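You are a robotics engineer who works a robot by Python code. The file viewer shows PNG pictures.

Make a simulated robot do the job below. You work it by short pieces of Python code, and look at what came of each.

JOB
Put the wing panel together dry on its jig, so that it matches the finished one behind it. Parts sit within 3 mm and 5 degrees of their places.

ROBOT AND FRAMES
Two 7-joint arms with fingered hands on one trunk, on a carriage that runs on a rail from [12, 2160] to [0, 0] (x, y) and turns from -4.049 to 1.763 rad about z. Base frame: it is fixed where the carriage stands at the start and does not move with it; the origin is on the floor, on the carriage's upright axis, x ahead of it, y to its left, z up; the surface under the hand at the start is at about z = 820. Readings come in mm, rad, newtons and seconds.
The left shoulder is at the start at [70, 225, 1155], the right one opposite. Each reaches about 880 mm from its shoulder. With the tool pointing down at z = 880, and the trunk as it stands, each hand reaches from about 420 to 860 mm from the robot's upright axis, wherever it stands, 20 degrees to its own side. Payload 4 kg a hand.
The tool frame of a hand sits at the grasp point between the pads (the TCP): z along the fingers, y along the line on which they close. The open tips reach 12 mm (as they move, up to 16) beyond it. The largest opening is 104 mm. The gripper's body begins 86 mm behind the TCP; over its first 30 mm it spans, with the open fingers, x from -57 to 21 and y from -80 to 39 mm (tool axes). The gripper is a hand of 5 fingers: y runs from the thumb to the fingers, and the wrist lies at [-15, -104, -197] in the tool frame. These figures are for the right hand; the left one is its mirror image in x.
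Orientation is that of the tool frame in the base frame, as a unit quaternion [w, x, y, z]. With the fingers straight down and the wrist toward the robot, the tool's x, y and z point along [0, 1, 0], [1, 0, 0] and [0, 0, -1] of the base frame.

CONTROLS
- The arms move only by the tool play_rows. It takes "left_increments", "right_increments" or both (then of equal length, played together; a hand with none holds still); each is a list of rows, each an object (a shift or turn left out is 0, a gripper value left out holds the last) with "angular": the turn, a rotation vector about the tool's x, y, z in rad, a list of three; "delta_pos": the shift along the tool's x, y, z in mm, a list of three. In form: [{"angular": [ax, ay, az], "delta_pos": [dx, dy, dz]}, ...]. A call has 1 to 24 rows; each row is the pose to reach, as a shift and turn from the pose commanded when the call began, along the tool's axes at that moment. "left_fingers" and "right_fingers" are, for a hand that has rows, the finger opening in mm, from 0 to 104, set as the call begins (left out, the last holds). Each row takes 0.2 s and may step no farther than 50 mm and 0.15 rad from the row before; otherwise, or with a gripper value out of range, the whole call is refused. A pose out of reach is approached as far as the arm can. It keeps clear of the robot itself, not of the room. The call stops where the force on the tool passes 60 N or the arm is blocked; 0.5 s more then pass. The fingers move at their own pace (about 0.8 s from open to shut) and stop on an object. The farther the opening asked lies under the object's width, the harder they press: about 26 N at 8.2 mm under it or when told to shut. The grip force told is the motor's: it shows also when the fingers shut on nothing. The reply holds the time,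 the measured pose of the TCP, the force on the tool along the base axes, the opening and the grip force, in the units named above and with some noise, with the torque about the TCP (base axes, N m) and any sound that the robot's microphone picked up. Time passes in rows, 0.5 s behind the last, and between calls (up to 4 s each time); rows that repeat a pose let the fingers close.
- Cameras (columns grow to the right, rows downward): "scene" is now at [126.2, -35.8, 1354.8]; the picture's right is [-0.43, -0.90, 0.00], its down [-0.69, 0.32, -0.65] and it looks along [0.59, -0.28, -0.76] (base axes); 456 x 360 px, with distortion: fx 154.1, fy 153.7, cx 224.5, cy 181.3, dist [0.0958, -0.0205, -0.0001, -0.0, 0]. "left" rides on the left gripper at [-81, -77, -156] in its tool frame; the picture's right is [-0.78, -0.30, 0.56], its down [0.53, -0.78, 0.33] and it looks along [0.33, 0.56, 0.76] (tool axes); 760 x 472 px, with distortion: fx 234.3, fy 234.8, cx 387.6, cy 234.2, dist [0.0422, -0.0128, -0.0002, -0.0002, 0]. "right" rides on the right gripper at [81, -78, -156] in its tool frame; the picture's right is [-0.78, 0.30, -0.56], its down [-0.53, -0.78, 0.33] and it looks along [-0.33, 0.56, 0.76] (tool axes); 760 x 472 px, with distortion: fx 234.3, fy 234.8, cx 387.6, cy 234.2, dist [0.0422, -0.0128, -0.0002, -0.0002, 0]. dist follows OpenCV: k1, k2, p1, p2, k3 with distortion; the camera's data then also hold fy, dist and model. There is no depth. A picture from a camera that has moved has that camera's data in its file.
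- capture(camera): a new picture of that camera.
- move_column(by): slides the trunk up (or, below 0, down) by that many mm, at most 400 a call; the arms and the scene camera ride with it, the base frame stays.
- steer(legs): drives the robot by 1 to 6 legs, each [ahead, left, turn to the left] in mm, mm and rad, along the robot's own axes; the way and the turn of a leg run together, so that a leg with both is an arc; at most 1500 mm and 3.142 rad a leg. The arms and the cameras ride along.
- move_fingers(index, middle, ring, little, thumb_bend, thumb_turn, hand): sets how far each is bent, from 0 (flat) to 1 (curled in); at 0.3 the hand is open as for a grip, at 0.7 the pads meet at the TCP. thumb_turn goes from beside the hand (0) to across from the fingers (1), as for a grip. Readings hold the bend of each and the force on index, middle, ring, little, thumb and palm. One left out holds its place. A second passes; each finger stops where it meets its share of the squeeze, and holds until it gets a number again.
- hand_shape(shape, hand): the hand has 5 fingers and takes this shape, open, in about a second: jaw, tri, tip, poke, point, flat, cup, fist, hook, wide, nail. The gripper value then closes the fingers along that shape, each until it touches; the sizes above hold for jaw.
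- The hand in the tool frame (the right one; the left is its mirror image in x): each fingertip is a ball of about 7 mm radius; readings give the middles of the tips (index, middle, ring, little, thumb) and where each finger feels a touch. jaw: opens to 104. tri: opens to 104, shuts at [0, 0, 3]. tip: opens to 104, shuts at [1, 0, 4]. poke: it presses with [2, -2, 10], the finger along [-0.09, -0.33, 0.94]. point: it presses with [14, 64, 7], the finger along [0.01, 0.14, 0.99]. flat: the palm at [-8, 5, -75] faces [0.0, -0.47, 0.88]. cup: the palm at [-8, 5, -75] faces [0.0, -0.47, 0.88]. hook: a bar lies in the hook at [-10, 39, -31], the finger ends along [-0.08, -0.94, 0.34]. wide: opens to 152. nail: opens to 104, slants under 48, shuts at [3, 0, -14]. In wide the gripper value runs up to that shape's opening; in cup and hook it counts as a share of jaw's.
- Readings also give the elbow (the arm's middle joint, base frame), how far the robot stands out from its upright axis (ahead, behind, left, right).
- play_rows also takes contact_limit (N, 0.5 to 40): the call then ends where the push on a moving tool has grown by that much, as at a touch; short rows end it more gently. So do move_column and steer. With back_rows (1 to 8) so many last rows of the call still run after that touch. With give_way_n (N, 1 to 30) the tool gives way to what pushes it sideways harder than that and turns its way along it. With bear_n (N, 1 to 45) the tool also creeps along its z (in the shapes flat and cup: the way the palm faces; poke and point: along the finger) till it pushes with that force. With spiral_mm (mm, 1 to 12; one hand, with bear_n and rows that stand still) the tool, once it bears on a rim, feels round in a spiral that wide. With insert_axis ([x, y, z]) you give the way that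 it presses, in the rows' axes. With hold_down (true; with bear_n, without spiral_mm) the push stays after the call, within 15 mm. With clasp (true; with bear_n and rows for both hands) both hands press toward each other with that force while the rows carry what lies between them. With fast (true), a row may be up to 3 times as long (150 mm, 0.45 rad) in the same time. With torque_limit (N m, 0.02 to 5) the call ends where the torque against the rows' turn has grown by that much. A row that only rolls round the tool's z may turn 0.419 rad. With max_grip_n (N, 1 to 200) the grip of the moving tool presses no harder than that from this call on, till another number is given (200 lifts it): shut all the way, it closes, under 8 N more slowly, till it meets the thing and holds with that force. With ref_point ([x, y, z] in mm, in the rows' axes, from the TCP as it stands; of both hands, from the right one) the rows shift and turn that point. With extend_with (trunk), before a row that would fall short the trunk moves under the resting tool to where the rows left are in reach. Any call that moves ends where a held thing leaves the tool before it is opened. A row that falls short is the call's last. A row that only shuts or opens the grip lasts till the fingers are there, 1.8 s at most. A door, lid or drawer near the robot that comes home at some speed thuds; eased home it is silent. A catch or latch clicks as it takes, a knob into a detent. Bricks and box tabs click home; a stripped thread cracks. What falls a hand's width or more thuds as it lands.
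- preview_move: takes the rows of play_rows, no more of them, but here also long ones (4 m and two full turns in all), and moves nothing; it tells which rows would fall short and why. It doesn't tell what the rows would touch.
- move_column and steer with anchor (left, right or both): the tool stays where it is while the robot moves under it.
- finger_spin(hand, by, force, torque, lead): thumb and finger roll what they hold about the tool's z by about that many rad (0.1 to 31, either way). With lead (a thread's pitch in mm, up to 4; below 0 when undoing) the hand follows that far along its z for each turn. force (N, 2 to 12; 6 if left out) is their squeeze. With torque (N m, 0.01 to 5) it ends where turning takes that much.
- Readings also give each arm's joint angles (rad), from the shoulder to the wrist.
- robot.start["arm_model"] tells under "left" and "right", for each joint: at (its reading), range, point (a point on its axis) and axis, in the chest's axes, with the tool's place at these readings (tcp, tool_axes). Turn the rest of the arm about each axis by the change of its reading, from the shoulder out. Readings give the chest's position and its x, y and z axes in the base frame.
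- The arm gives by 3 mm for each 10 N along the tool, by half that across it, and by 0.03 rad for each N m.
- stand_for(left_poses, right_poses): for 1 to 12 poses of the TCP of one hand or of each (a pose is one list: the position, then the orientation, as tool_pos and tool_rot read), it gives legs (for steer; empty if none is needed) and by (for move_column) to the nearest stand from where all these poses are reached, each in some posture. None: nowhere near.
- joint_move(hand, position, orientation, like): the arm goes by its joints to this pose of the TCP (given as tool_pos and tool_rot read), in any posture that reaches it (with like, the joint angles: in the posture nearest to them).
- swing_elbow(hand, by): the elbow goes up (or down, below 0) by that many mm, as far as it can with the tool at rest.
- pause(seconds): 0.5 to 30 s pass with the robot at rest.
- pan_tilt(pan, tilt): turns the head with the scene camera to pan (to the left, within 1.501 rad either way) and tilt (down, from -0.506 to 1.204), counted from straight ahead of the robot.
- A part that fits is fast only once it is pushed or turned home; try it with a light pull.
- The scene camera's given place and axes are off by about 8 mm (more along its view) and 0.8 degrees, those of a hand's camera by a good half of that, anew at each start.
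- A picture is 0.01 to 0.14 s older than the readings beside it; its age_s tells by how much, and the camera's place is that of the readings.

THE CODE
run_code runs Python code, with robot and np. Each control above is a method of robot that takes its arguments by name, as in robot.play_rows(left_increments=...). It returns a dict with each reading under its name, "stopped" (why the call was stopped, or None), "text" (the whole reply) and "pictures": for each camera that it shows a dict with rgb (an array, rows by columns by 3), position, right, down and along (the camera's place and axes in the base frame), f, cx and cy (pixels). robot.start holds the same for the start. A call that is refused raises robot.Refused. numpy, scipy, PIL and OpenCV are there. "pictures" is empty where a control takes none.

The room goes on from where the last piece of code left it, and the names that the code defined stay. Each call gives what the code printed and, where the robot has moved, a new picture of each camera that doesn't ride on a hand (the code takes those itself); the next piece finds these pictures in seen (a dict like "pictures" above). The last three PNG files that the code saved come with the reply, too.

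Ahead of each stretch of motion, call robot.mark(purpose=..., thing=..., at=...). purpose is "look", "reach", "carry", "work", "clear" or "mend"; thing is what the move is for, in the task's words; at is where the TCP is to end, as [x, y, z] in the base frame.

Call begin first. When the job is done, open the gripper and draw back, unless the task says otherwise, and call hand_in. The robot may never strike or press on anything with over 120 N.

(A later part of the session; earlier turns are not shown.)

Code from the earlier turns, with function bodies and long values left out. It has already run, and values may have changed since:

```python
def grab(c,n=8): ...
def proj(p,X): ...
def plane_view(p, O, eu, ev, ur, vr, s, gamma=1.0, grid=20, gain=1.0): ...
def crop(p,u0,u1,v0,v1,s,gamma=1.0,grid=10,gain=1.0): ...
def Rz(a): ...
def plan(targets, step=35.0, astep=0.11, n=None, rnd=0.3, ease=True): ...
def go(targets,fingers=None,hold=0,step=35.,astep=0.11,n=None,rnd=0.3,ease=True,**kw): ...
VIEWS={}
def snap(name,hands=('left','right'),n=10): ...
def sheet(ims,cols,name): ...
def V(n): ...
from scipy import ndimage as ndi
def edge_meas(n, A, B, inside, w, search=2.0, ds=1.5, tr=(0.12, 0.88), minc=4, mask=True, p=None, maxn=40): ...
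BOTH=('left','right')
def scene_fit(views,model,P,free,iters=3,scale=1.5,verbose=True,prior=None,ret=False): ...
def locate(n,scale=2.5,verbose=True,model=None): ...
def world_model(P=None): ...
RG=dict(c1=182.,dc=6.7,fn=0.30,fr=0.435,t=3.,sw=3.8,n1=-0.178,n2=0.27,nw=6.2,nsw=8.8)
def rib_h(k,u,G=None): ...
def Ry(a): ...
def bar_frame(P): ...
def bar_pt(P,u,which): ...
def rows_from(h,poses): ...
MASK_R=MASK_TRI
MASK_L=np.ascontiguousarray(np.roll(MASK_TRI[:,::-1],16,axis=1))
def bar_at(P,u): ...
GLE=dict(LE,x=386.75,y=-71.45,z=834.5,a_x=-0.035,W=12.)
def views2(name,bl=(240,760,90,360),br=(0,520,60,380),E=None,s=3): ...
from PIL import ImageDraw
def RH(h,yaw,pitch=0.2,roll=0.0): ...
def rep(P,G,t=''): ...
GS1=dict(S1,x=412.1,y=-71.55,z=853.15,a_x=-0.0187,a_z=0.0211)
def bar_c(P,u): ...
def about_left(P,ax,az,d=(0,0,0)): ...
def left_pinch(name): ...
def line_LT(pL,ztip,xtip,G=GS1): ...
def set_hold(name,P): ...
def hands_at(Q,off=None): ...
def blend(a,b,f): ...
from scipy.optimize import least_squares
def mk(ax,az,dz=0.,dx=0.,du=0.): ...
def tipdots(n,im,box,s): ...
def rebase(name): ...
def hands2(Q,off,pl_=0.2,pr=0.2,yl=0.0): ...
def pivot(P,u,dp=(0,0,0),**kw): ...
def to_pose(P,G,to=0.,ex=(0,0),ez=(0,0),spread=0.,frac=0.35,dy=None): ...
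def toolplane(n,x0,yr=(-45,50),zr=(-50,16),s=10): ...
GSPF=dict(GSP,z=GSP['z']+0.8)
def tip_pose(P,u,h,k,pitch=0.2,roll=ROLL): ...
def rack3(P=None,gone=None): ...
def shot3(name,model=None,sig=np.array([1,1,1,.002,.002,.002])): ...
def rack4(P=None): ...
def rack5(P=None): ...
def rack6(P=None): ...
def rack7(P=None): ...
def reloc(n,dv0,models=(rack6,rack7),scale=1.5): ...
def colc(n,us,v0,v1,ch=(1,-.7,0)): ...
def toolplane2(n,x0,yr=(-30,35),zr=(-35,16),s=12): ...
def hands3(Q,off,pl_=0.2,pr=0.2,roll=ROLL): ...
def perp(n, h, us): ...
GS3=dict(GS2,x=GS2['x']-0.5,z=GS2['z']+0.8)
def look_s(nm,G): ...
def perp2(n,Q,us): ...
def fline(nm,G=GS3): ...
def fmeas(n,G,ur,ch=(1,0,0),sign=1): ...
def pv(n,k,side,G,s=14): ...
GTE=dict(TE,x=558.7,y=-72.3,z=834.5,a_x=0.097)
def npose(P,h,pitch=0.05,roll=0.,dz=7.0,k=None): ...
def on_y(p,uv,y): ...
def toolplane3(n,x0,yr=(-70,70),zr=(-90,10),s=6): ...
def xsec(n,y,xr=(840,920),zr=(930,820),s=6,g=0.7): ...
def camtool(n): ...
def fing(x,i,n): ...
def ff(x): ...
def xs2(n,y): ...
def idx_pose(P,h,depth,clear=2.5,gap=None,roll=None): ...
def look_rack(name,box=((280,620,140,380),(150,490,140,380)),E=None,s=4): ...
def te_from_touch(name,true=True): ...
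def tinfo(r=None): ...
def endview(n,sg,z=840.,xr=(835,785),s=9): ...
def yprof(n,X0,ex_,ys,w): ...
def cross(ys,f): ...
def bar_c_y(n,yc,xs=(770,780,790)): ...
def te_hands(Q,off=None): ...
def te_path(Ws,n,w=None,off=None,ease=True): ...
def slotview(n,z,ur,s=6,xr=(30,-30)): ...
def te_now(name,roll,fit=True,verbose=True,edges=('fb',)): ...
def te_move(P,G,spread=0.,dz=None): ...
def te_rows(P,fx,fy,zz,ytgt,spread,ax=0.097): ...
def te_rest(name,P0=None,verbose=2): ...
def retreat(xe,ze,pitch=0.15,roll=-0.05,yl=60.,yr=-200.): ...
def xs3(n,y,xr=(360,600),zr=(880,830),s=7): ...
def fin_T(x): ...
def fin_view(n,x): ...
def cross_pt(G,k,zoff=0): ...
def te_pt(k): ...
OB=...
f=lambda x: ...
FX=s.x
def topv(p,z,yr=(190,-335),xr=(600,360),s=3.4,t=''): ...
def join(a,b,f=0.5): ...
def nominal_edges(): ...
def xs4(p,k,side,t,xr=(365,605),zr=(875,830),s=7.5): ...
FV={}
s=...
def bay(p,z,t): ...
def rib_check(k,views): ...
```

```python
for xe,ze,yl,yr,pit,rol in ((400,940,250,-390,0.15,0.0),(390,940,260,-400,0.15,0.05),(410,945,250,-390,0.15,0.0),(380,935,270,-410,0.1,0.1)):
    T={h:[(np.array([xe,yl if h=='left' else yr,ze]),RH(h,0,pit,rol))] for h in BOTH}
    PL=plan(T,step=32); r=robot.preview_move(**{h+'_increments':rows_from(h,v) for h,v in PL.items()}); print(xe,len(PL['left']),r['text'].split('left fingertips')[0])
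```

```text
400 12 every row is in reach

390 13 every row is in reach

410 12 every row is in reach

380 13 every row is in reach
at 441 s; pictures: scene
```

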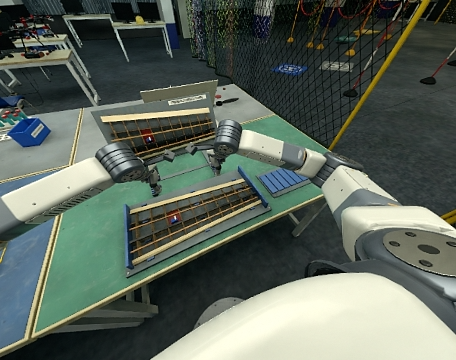

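```python
T={h:[(np.array([392.,260. if h=='left' else -400.,945.]),RH(h,0,0.15,0.05))] for h in BOTH}
robot.mark(purpose='clear',thing='wing panel',at=[392,260,945])
r=go(T,step=32,fingers={'left':80,'right':80})
snap('ve',BOTH); VIEWS['ve_r']['free']=MASK_R; VIEWS['ve_l']['free']=MASK_L
for s_ in 'lr': locate('ve_'+s_,model=world_model)
views2('ve',bl=(340,760,0,400),br=(0,420,0,400),s=3.5)
s=grab('scene',10); VIEWS['sc4']=s; crop(s,80,330,80,290,6,gamma=0.85,grid=0).save('c.png')
```

```text
t 444.1 stopped: None
  left [392.7, 260.4, 945.2] cmd [392. 260. 945.] rot [-0.002  0.008 -0.007] F [0.3, -0.3, -0.5] T [0.0, -0.02, 0.02] gap 82.4 grip 0.1 ff [0.0, 0.0, 0.1, 0.0, 0.1, 0.0]
  right [392.4, -400.6, 944.9] cmd [ 392. -400.  945.] rot [ 0.001 -0.003 -0.002] F [0.2, 0.1, 0.0] T [-0.01, 0.0, 0.02] gap 79.1 grip 0.1 ff [0.0, 0.0, 0.0, 0.0, 0.0, 0.0]
ve left cam in tool [ -82.   -76.7 -155.2] cam-cmd [ -81.   -75.1 -156.2] [0.6667 0.665  2.5049]
ve right cam in tool [  83.2  -77.2 -154.8] cam-cmd [  82.4  -77.2 -154.7] [ 0.6725 -0.6744 -2.5077]
ve_l dv [0.5 2.1 0.9] [-2.7  0.   0.4] tool [393.42 259.75 943.18] -cmd [ 1.42 -0.25 -1.82] [-0.0023  0.0017 -0.0063] edges 21 med 0.18
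ve_r dv [0.5 0.1 2.1] [-0.4  0.3 -0.4] tool [ 394.4  -399.49  942.49] -cmd [ 2.4   0.51 -2.51] [ 0.0011 -0.0035 -0.0006] edges 24 med 0.18
at 444 s; pictures: scene, a.png, b.png, c.png
```

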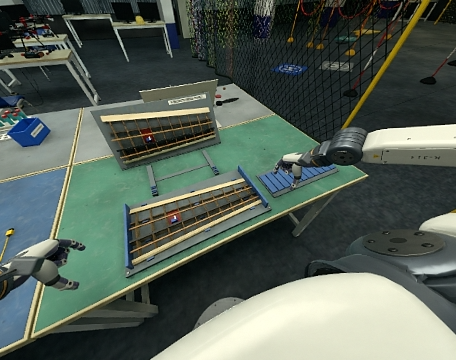

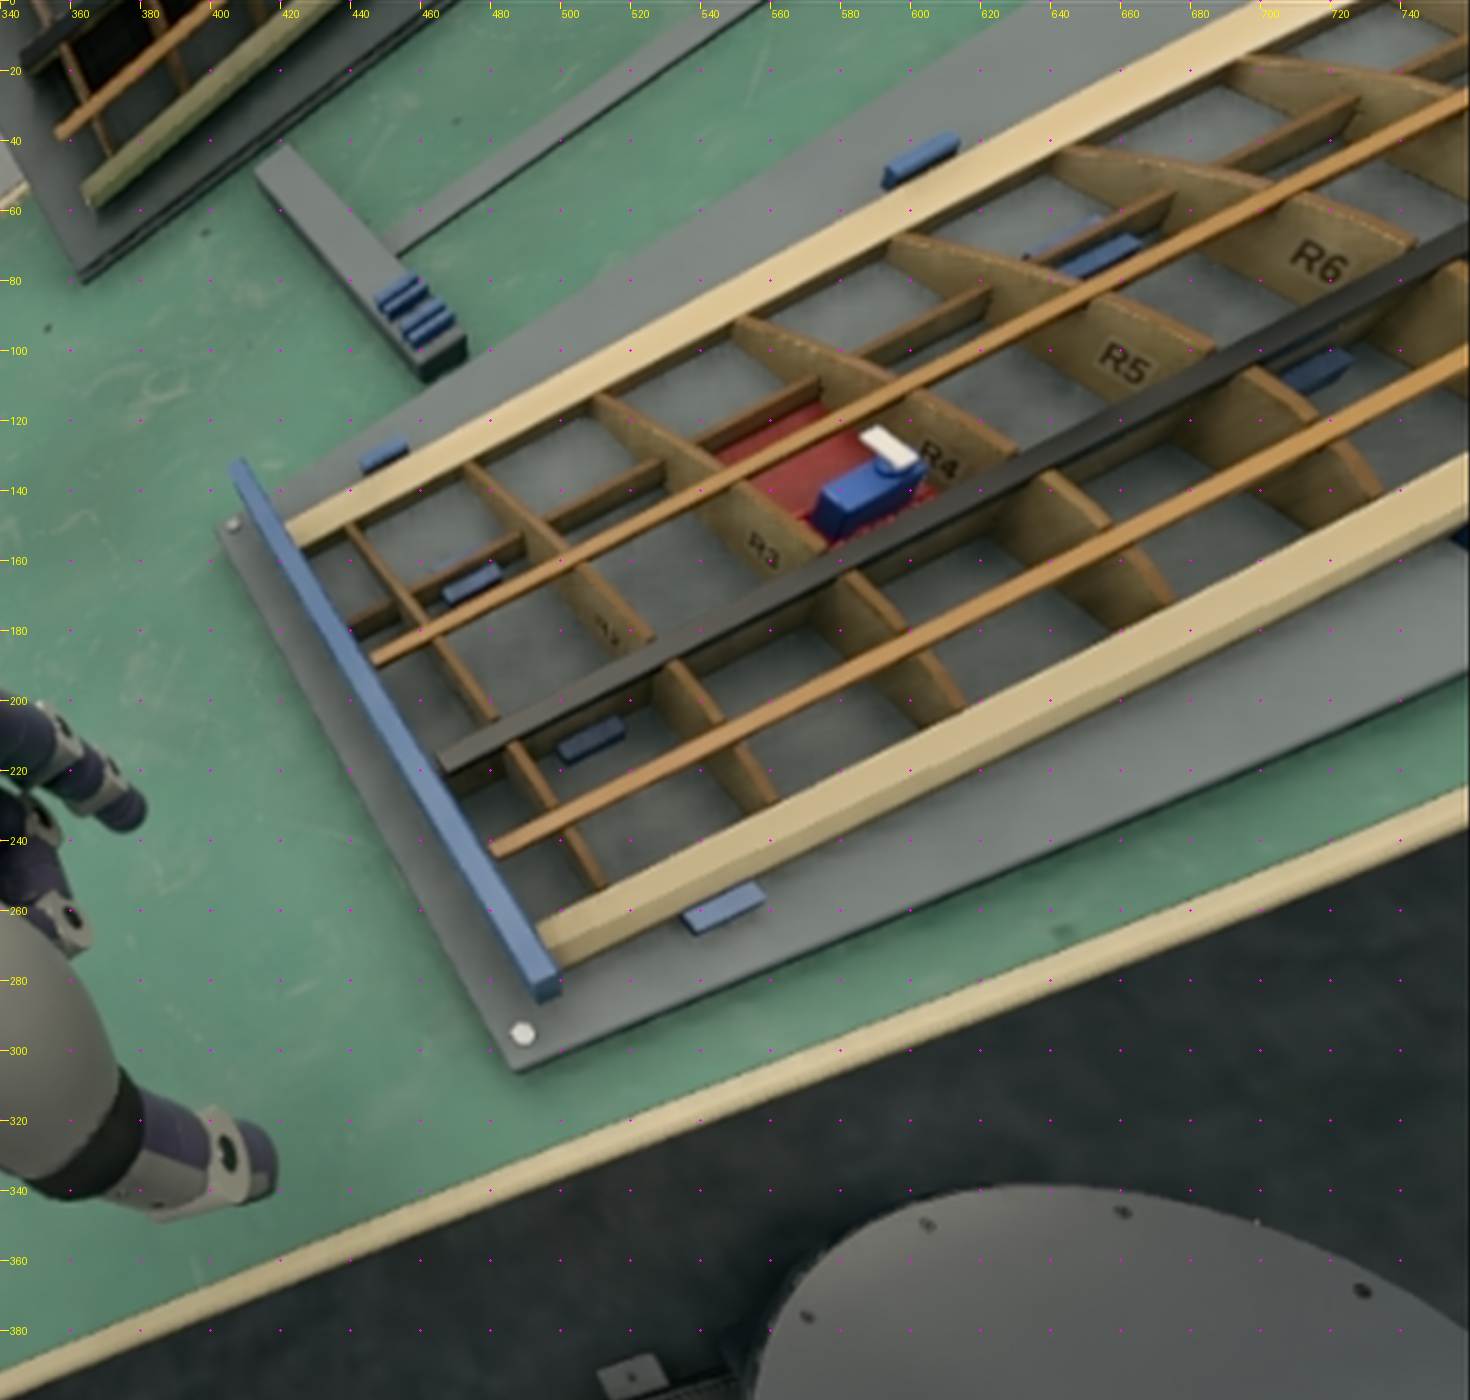

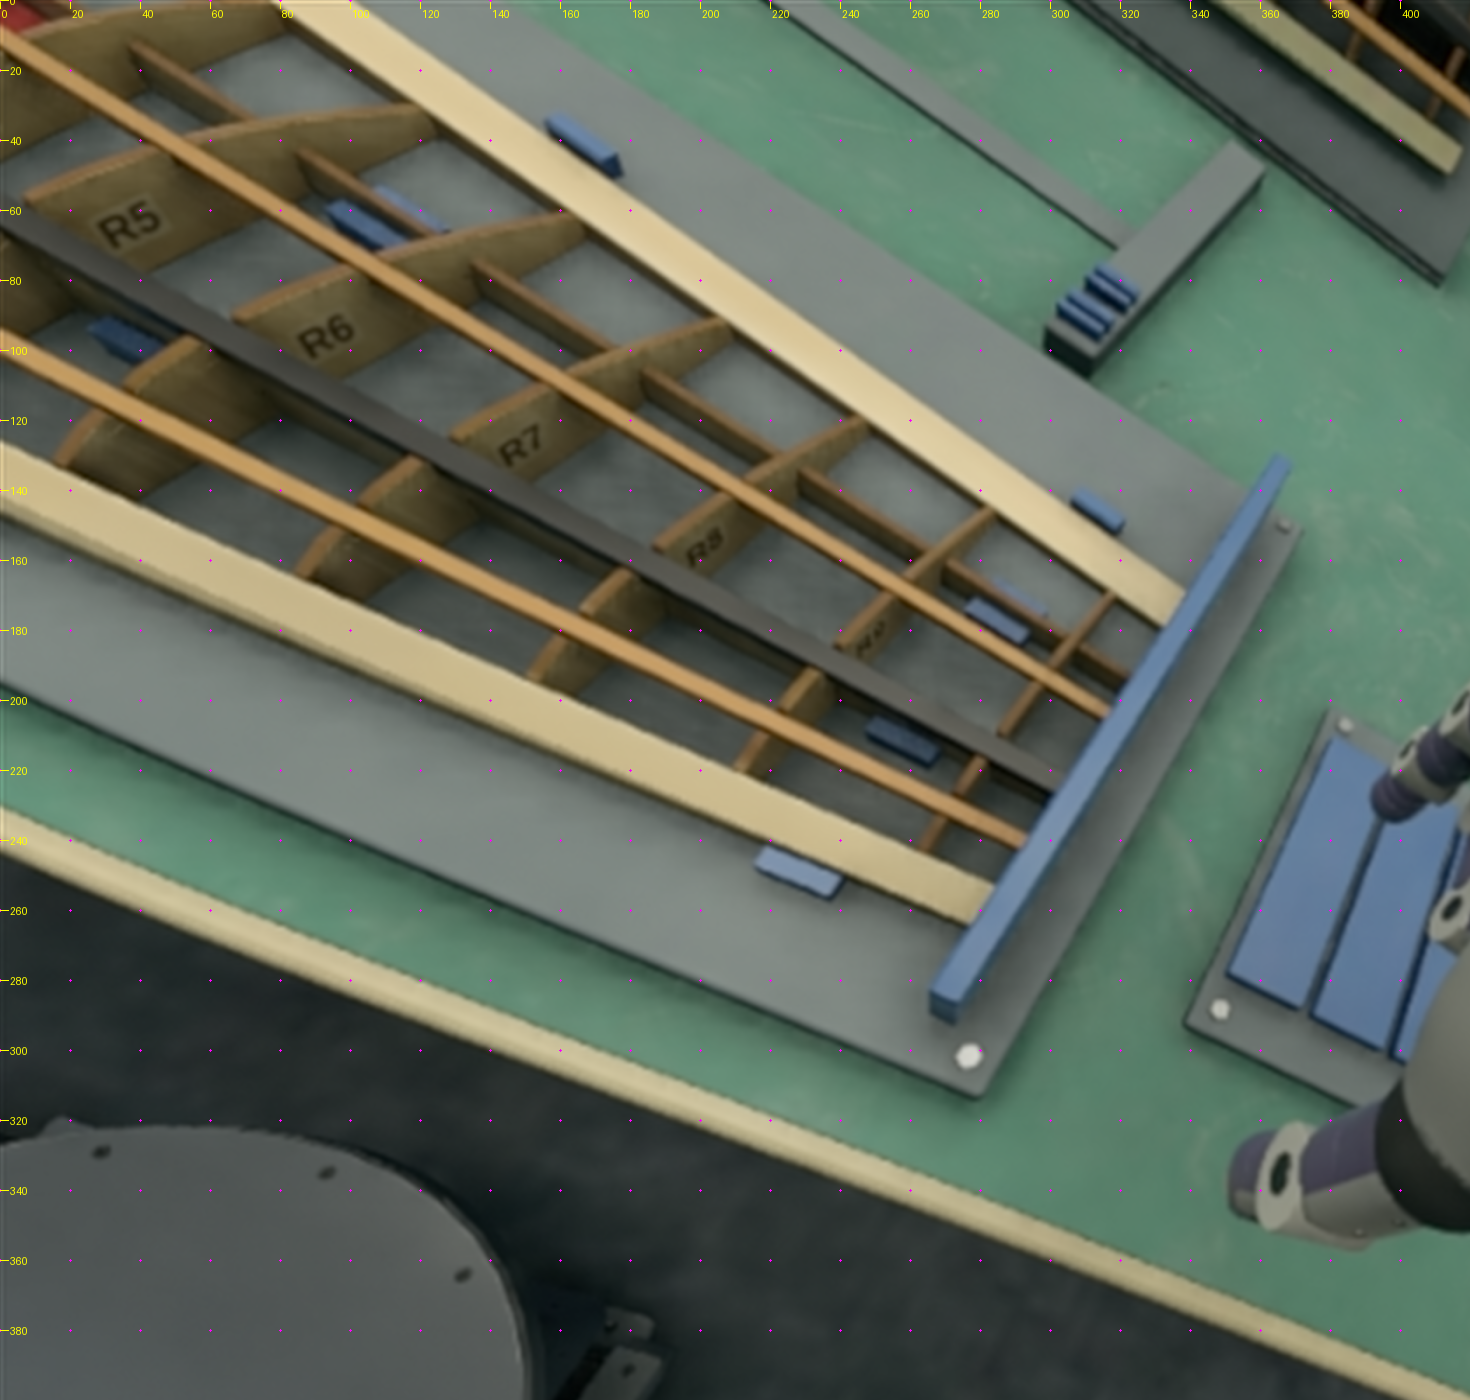

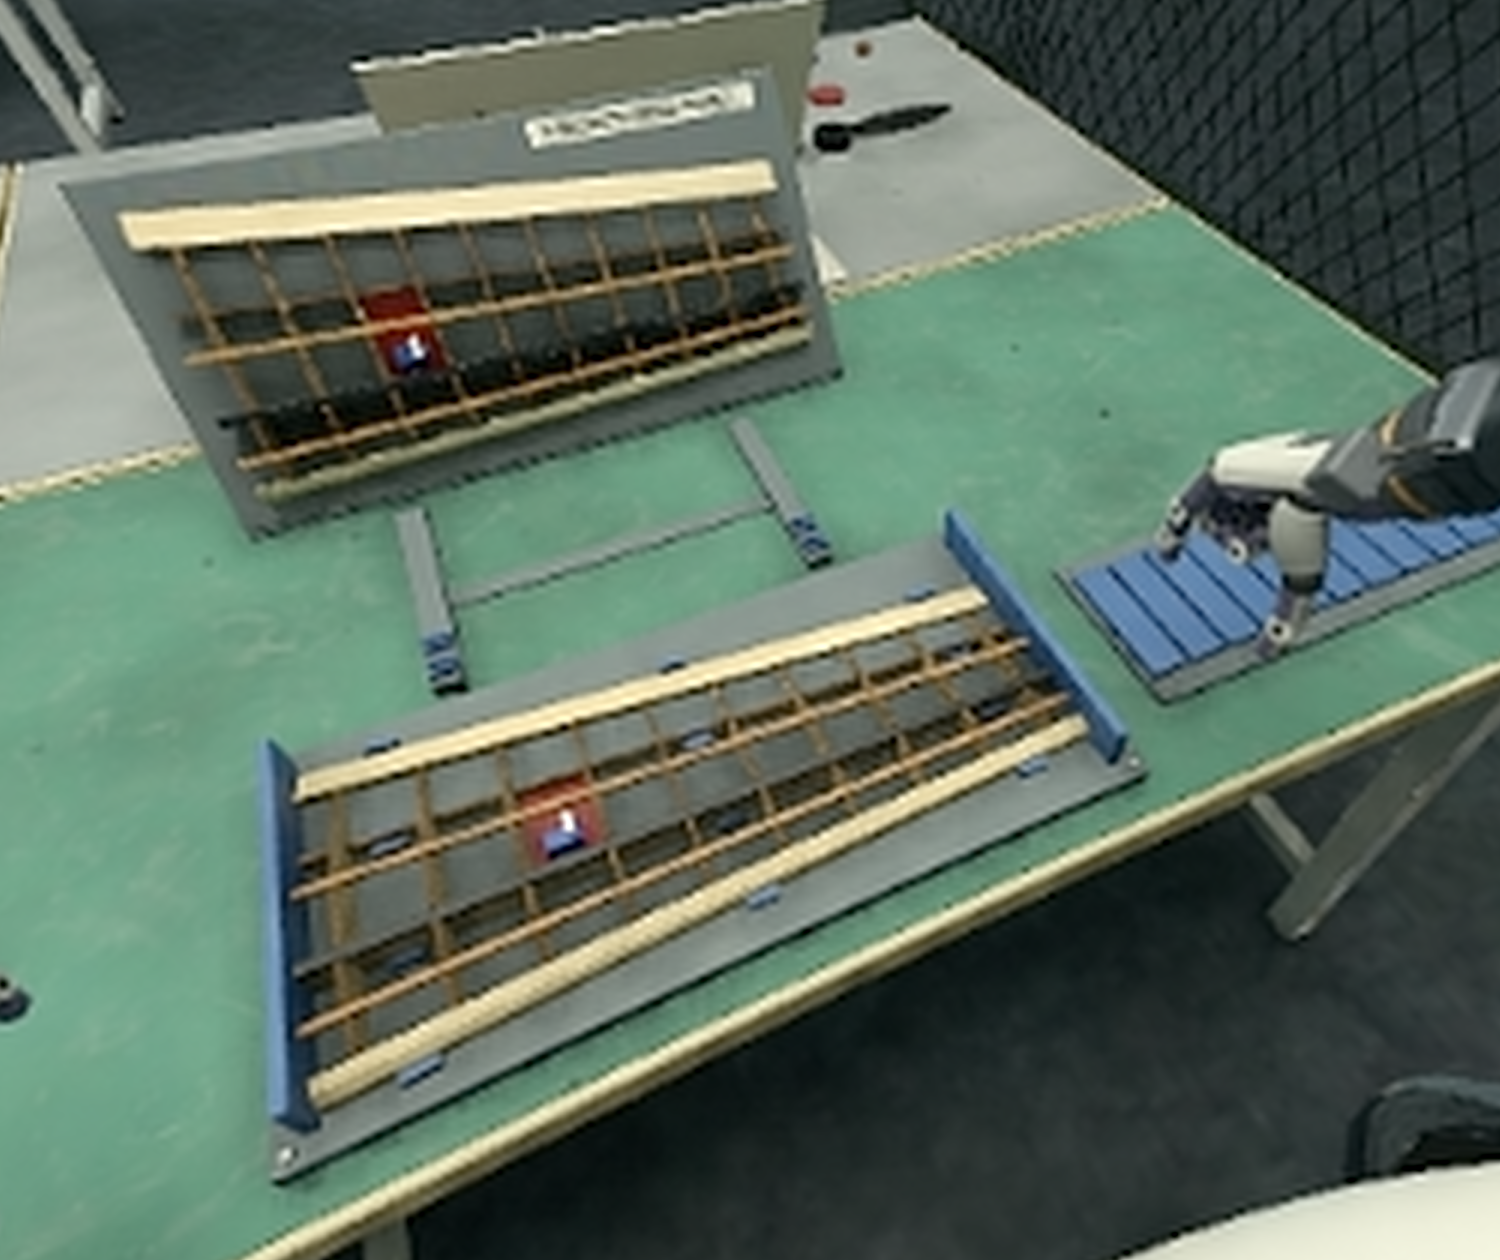

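```python
def endv(p,z,sg,t,xr=(600,360),s=7):
    yr=(190,140) if sg>0 else (-285,-335)
    im=plane_view(p,[0,0,z],[0,1,0],[1,0,0],yr,xr,s,gamma=0.65,grid=5); ImageDraw.Draw(im).text((40,im.height-14),t,fill=(255,255,255)); return im
sheet([endv(V('ve_l'),864,1,'ve_l 864'),endv(V('ve_l'),845,1,'ve_l 845'),endv(V('ve_r'),854,-1,'ve_r 854'),endv(V('ve_r'),842,-1,'ve_r 842'),endv(V('vd_r'),854,-1,'vd_r 854')],5,'a.png')
def end_y(p,G,sg,w=(1,0,-0.5),edge=0.5):
    y0=G['y']+sg*248; ys=y0+sg*np.arange(-6,7,0.1); u=sg*248
    X=[bar_pt(G,u,'ft')*(1-f)+bar_pt(G,u,'rt')*f for f in (0.35,0.5,0.65)]; acc=0
    lin=(p['rgb']/255.)**2.2@np.array(w,float)
    for x in X:
        uv=proj(p,np.array([[x[0]+G['a_x']*(y-x[1]),y,x[2]] for y in ys])); acc=acc+ndi.map_coordinates(lin,[uv[:,1],uv[:,0]],order=3,mode='nearest')
    return cross(ys,acc)
GA={'s1':dict(GS1,x=411.2,a_x=-0.015),'s3':dict(GS3,x=479.0),'sp':dict(GSPF,x=438.6),'le':GLE,'te':GTE}
for nm,G in GA.items():
    w=(1,0,-0.8) if nm=='sp' else (1,0,-0.5)
    print(nm,'root',[(n,round(end_y(V(n),G,1,w),1)) for n in ('ve_l','w0_l','x8_l','vd_l')],'tip',[(n,round(end_y(V(n),G,-1,w),1)) for n in ('ve_r','w0_r','x8_r','vd_r')], 'walls %.1f %.1f'%(178.1-0.0052*(bar_at(G,248)[0]-500),-322.1-0.0052*(bar_at(G,-248)[0]-500)))
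```

```text
s1 root [('ve_l', np.float64(175.3)), ('w0_l', np.float64(175.7)), ('x8_l', np.float64(175.9)), ('vd_l', np.float64(173.5))] tip [('ve_r', np.float64(-318.4)), ('w0_r', np.float64(-319.8)), ('x8_r', np.float64(-320.1)), ('vd_r', np.float64(-320.1))] walls 178.6 -321.7
s3 root [('ve_l', np.float64(175.0)), ('w0_l', np.float64(175.4)), ('x8_l', np.float64(173.3)), ('vd_l', np.float64(175.1))] tip [('ve_r', np.float64(-318.7)), ('w0_r', np.float64(-319.6)), ('x8_r', np.float64(-323.0)), ('vd_r', np.float64(-319.9))] walls 178.2 -321.9
sp root [('ve_l', np.float64(177.8)), ('w0_l', np.float64(180.5)), ('x8_l', np.float64(180.7)), ('vd_l', np.float64(179.4))] tip [('ve_r', np.float64(-319.3)), ('w0_r', np.float64(-322.4)), ('x8_r', np.float64(-322.1)), ('vd_r', np.float64(-322.8))] walls 178.4 -321.8
le root [('ve_l', np.float64(175.3)), ('w0_l', np.float64(177.4)), ('x8_l', np.float64(177.2)), ('vd_l', np.float64(175.8))] tip [('ve_r', np.float64(-317.5)), ('w0_r', np.float64(-320.4)), ('x8_r', np.float64(-320.3)), ('vd_r', np.float64(-321.5))] walls 178.7 -321.6
te root [('ve_l', np.float64(173.5)), ('w0_l', np.float64(179.5)), ('x8_l', np.float64(174.5)), ('vd_l', np.float64(179.6))] tip [('ve_r', np.float64(-317.2)), ('w0_r', np.float64(-320.8)), ('x8_r', np.float64(-323.2)), ('vd_r', np.float64(-323.1))] walls 177.7 -322.3
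at 444 s; pictures: a.png
```

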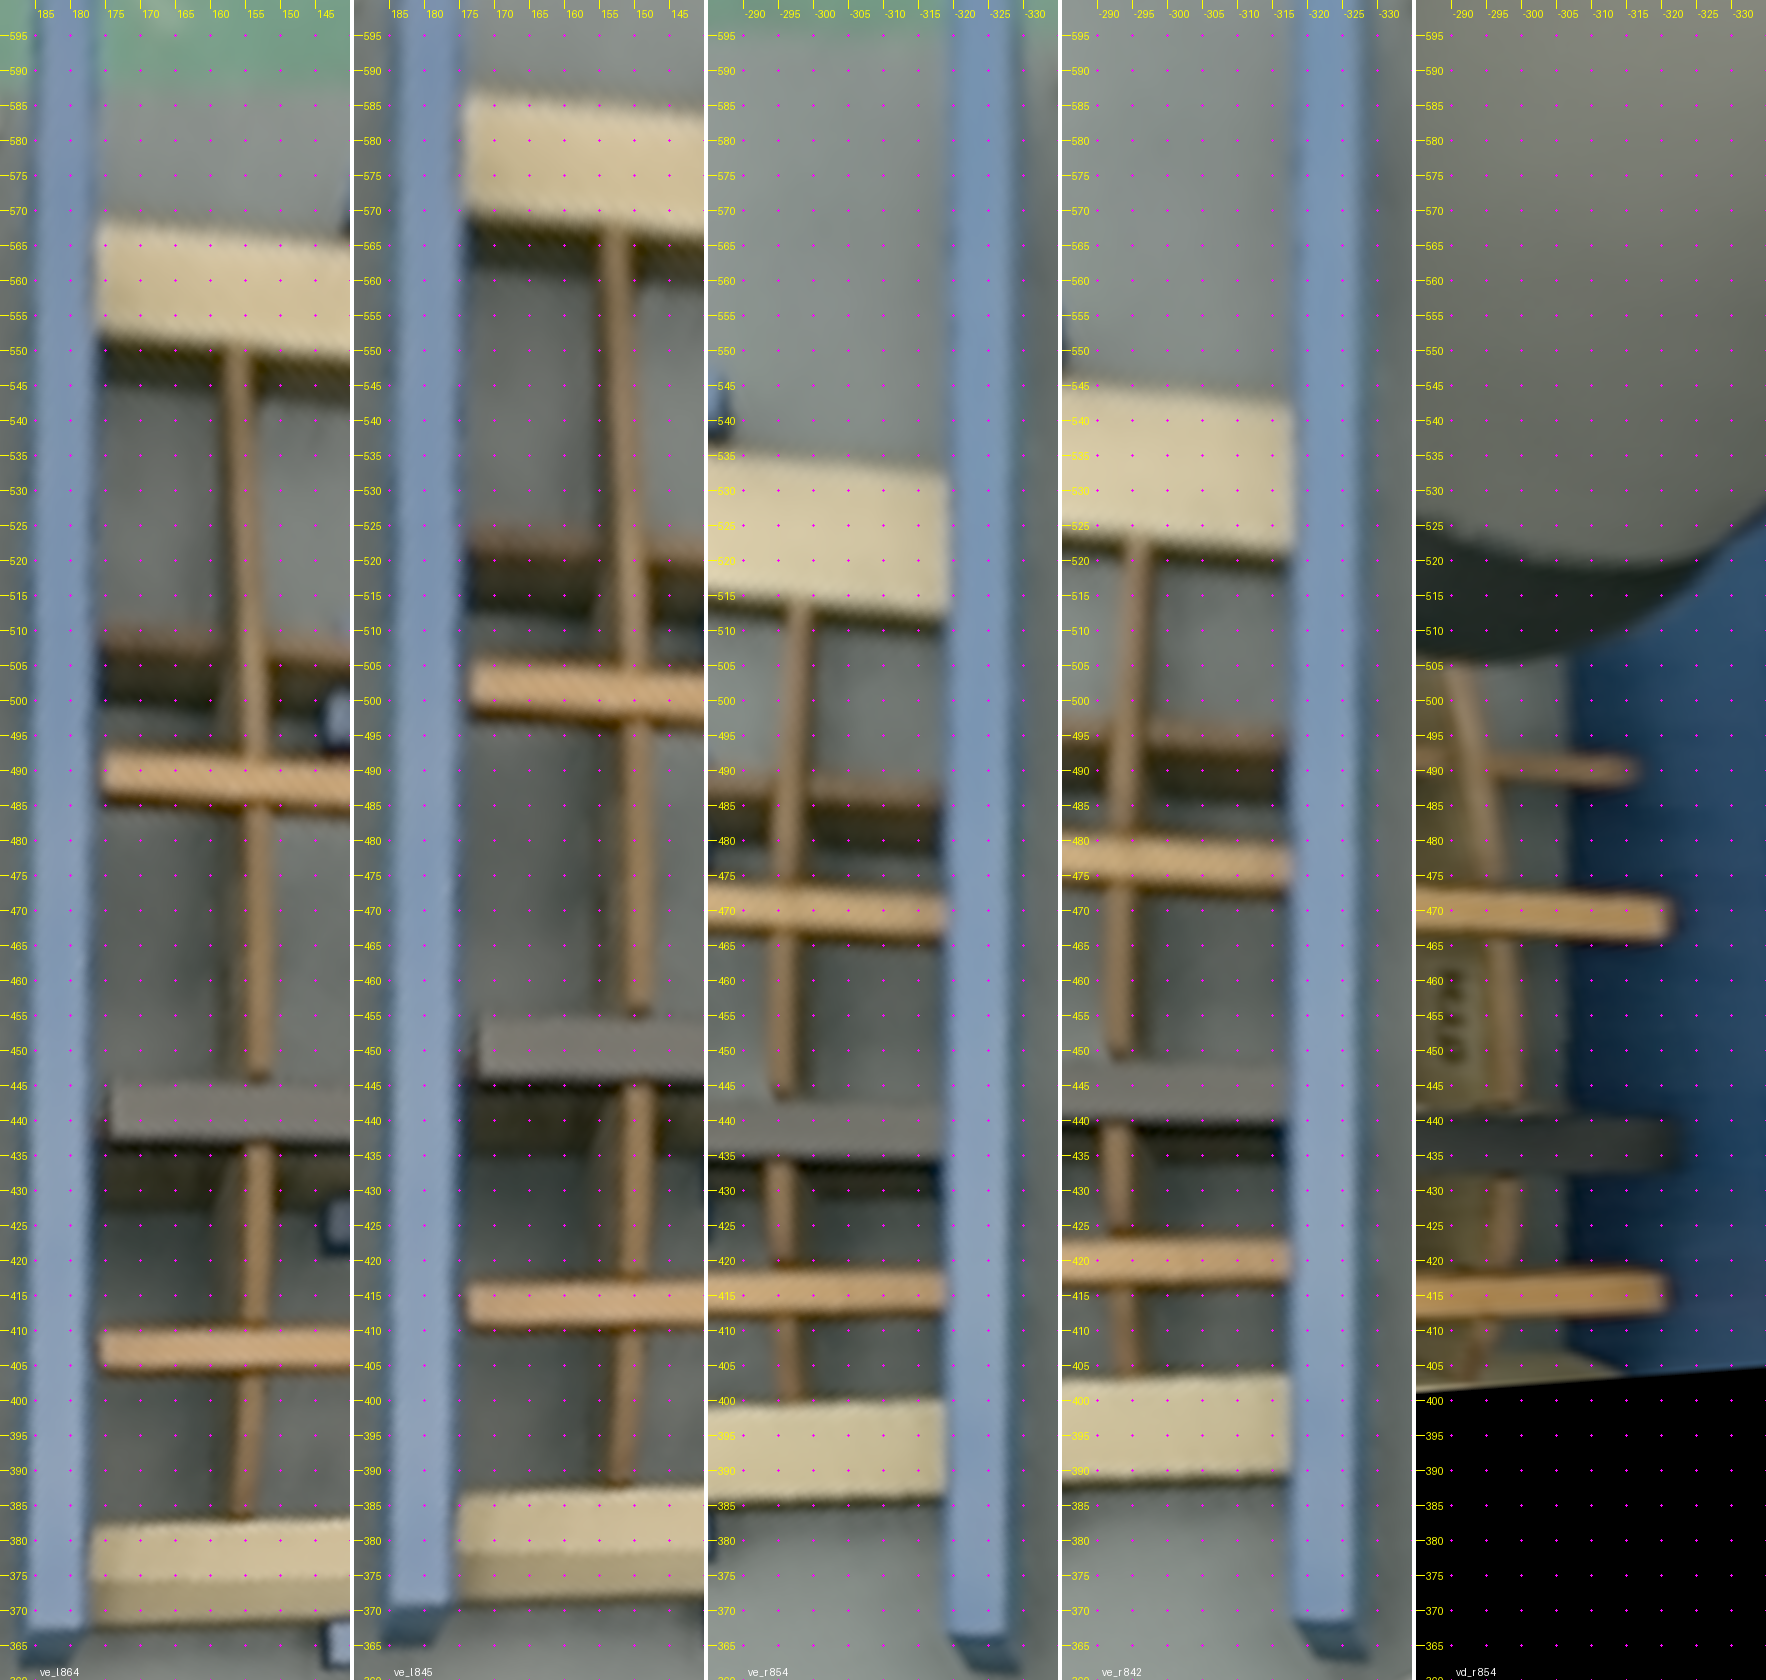

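```python
def top_model(kind,views,w):
    def m(P):
        E={}; ex_=bar_frame(P)[1]
        for k in range(0,11):
            y0=min(153.7-50*(k-1)-7,172); y1=max(153.7-50*k+7,-316); u0,u1=y0-P['y'],y1-P['y']
            vs={n for n in views if (n.endswith('_l') and k<=5) or (n.endswith('_r') and k>=5)}
            E[f'f{k}']=(bar_pt(P,u0,'ft'),bar_pt(P,u1,'ft'),ex_,w,1.5,vs); E[f'r{k}']=(bar_pt(P,u0,'rt'),bar_pt(P,u1,'rt'),-ex_,w,1.5,vs)
        return E
    return m
vs=['ve_l','ve_r','vd_l','vd_r','w0_l','w0_r']
for nm,G,w,vv in (('front stringer',GS1,(1,0,-0.3),vs),('rear stringer',GS3,(1,0,-0.3),vs),('TE',dict(GTE,x=558.3),(1,0,-0.3),vs[:4]+['vc_l','vc_r']),('LE',GLE,(1,0,-0.3),vs)):
    P=dict(G); scene_fit(vv,top_model(nm,vv,w),P,['x','a_x','z','a_z','W'],verbose=False); rep(P,G,nm+' W %.1f'%P['W'])
def xs5(n,y,t,xr=(365,605),zr=(875,830),s=7.5):
    im=plane_view(V(n),[0,y,0],[1,0,0],[0,0,1],xr,zr,s,gamma=0.65,grid=10); d=ImageDraw.Draw(im); d.text((40,im.height-14),f'{n} {t}',fill=(255,255,255))
    for G in (GS1,GSPF,GS3,GLE,dict(GTE,x=558.3)):
        u=y-G['y']; P=[bar_pt(G,u,kk) for kk in('fb','ft','rt','rb','fb')]; d.line([((q[0]-xr[0])*s,(zr[0]-q[2])*s) for q in P],fill=(255,0,0))
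    return im
sheet([xs5('ve_l',55.8,'R3'),xs5('ve_l',-44.8,'R5'),xs5('ve_r',-97.8,'R6'),xs5('ve_r',-197.8,'R8'),xs5('w0_l',152.5,'R1')],1,'a.png')
```

```text
front stringer W 5.0 dx root/tip -0.89 -1.15 dz root/tip 1.6 1.3 dy 0.0
rear stringer W 5.1 dx root/tip -0.66 -0.63 dz root/tip -0.1 0.0 dy 0.0
TE W 23.8 dx root/tip 0.65 -0.24 dz root/tip -0.2 0.1 dy 0.0
LE W 12.1 dx root/tip -0.68 -0.23 dz root/tip 1.6 1.6 dy 0.0
at 444 s; pictures: a.png
```

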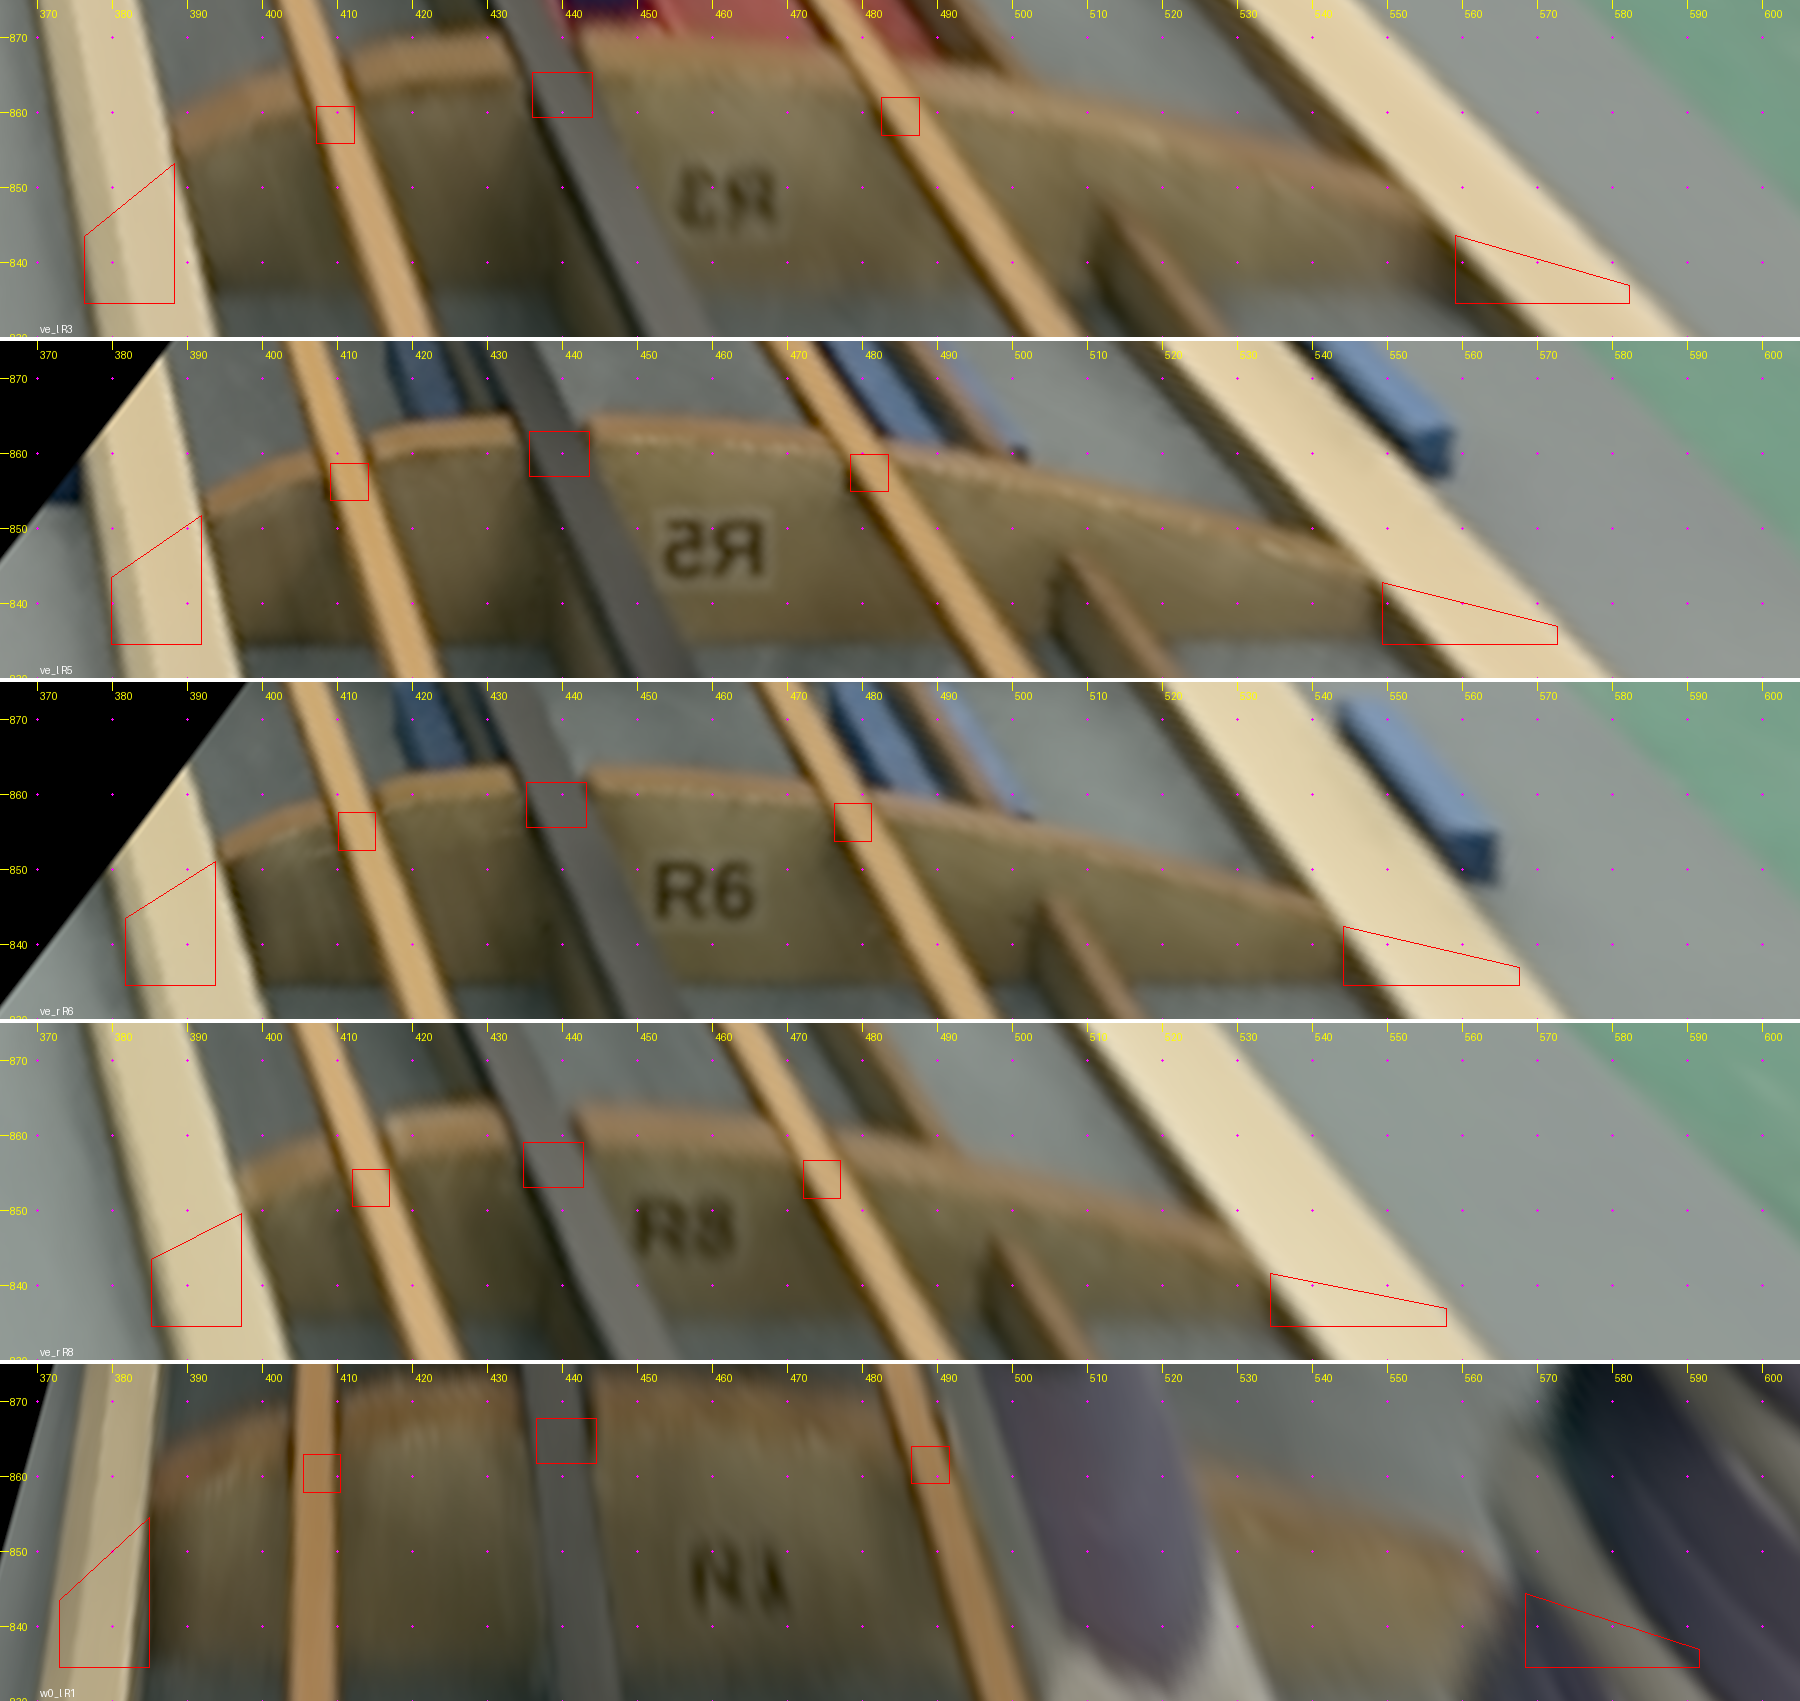

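Request:
hand_in()

```text
Handed in.
```

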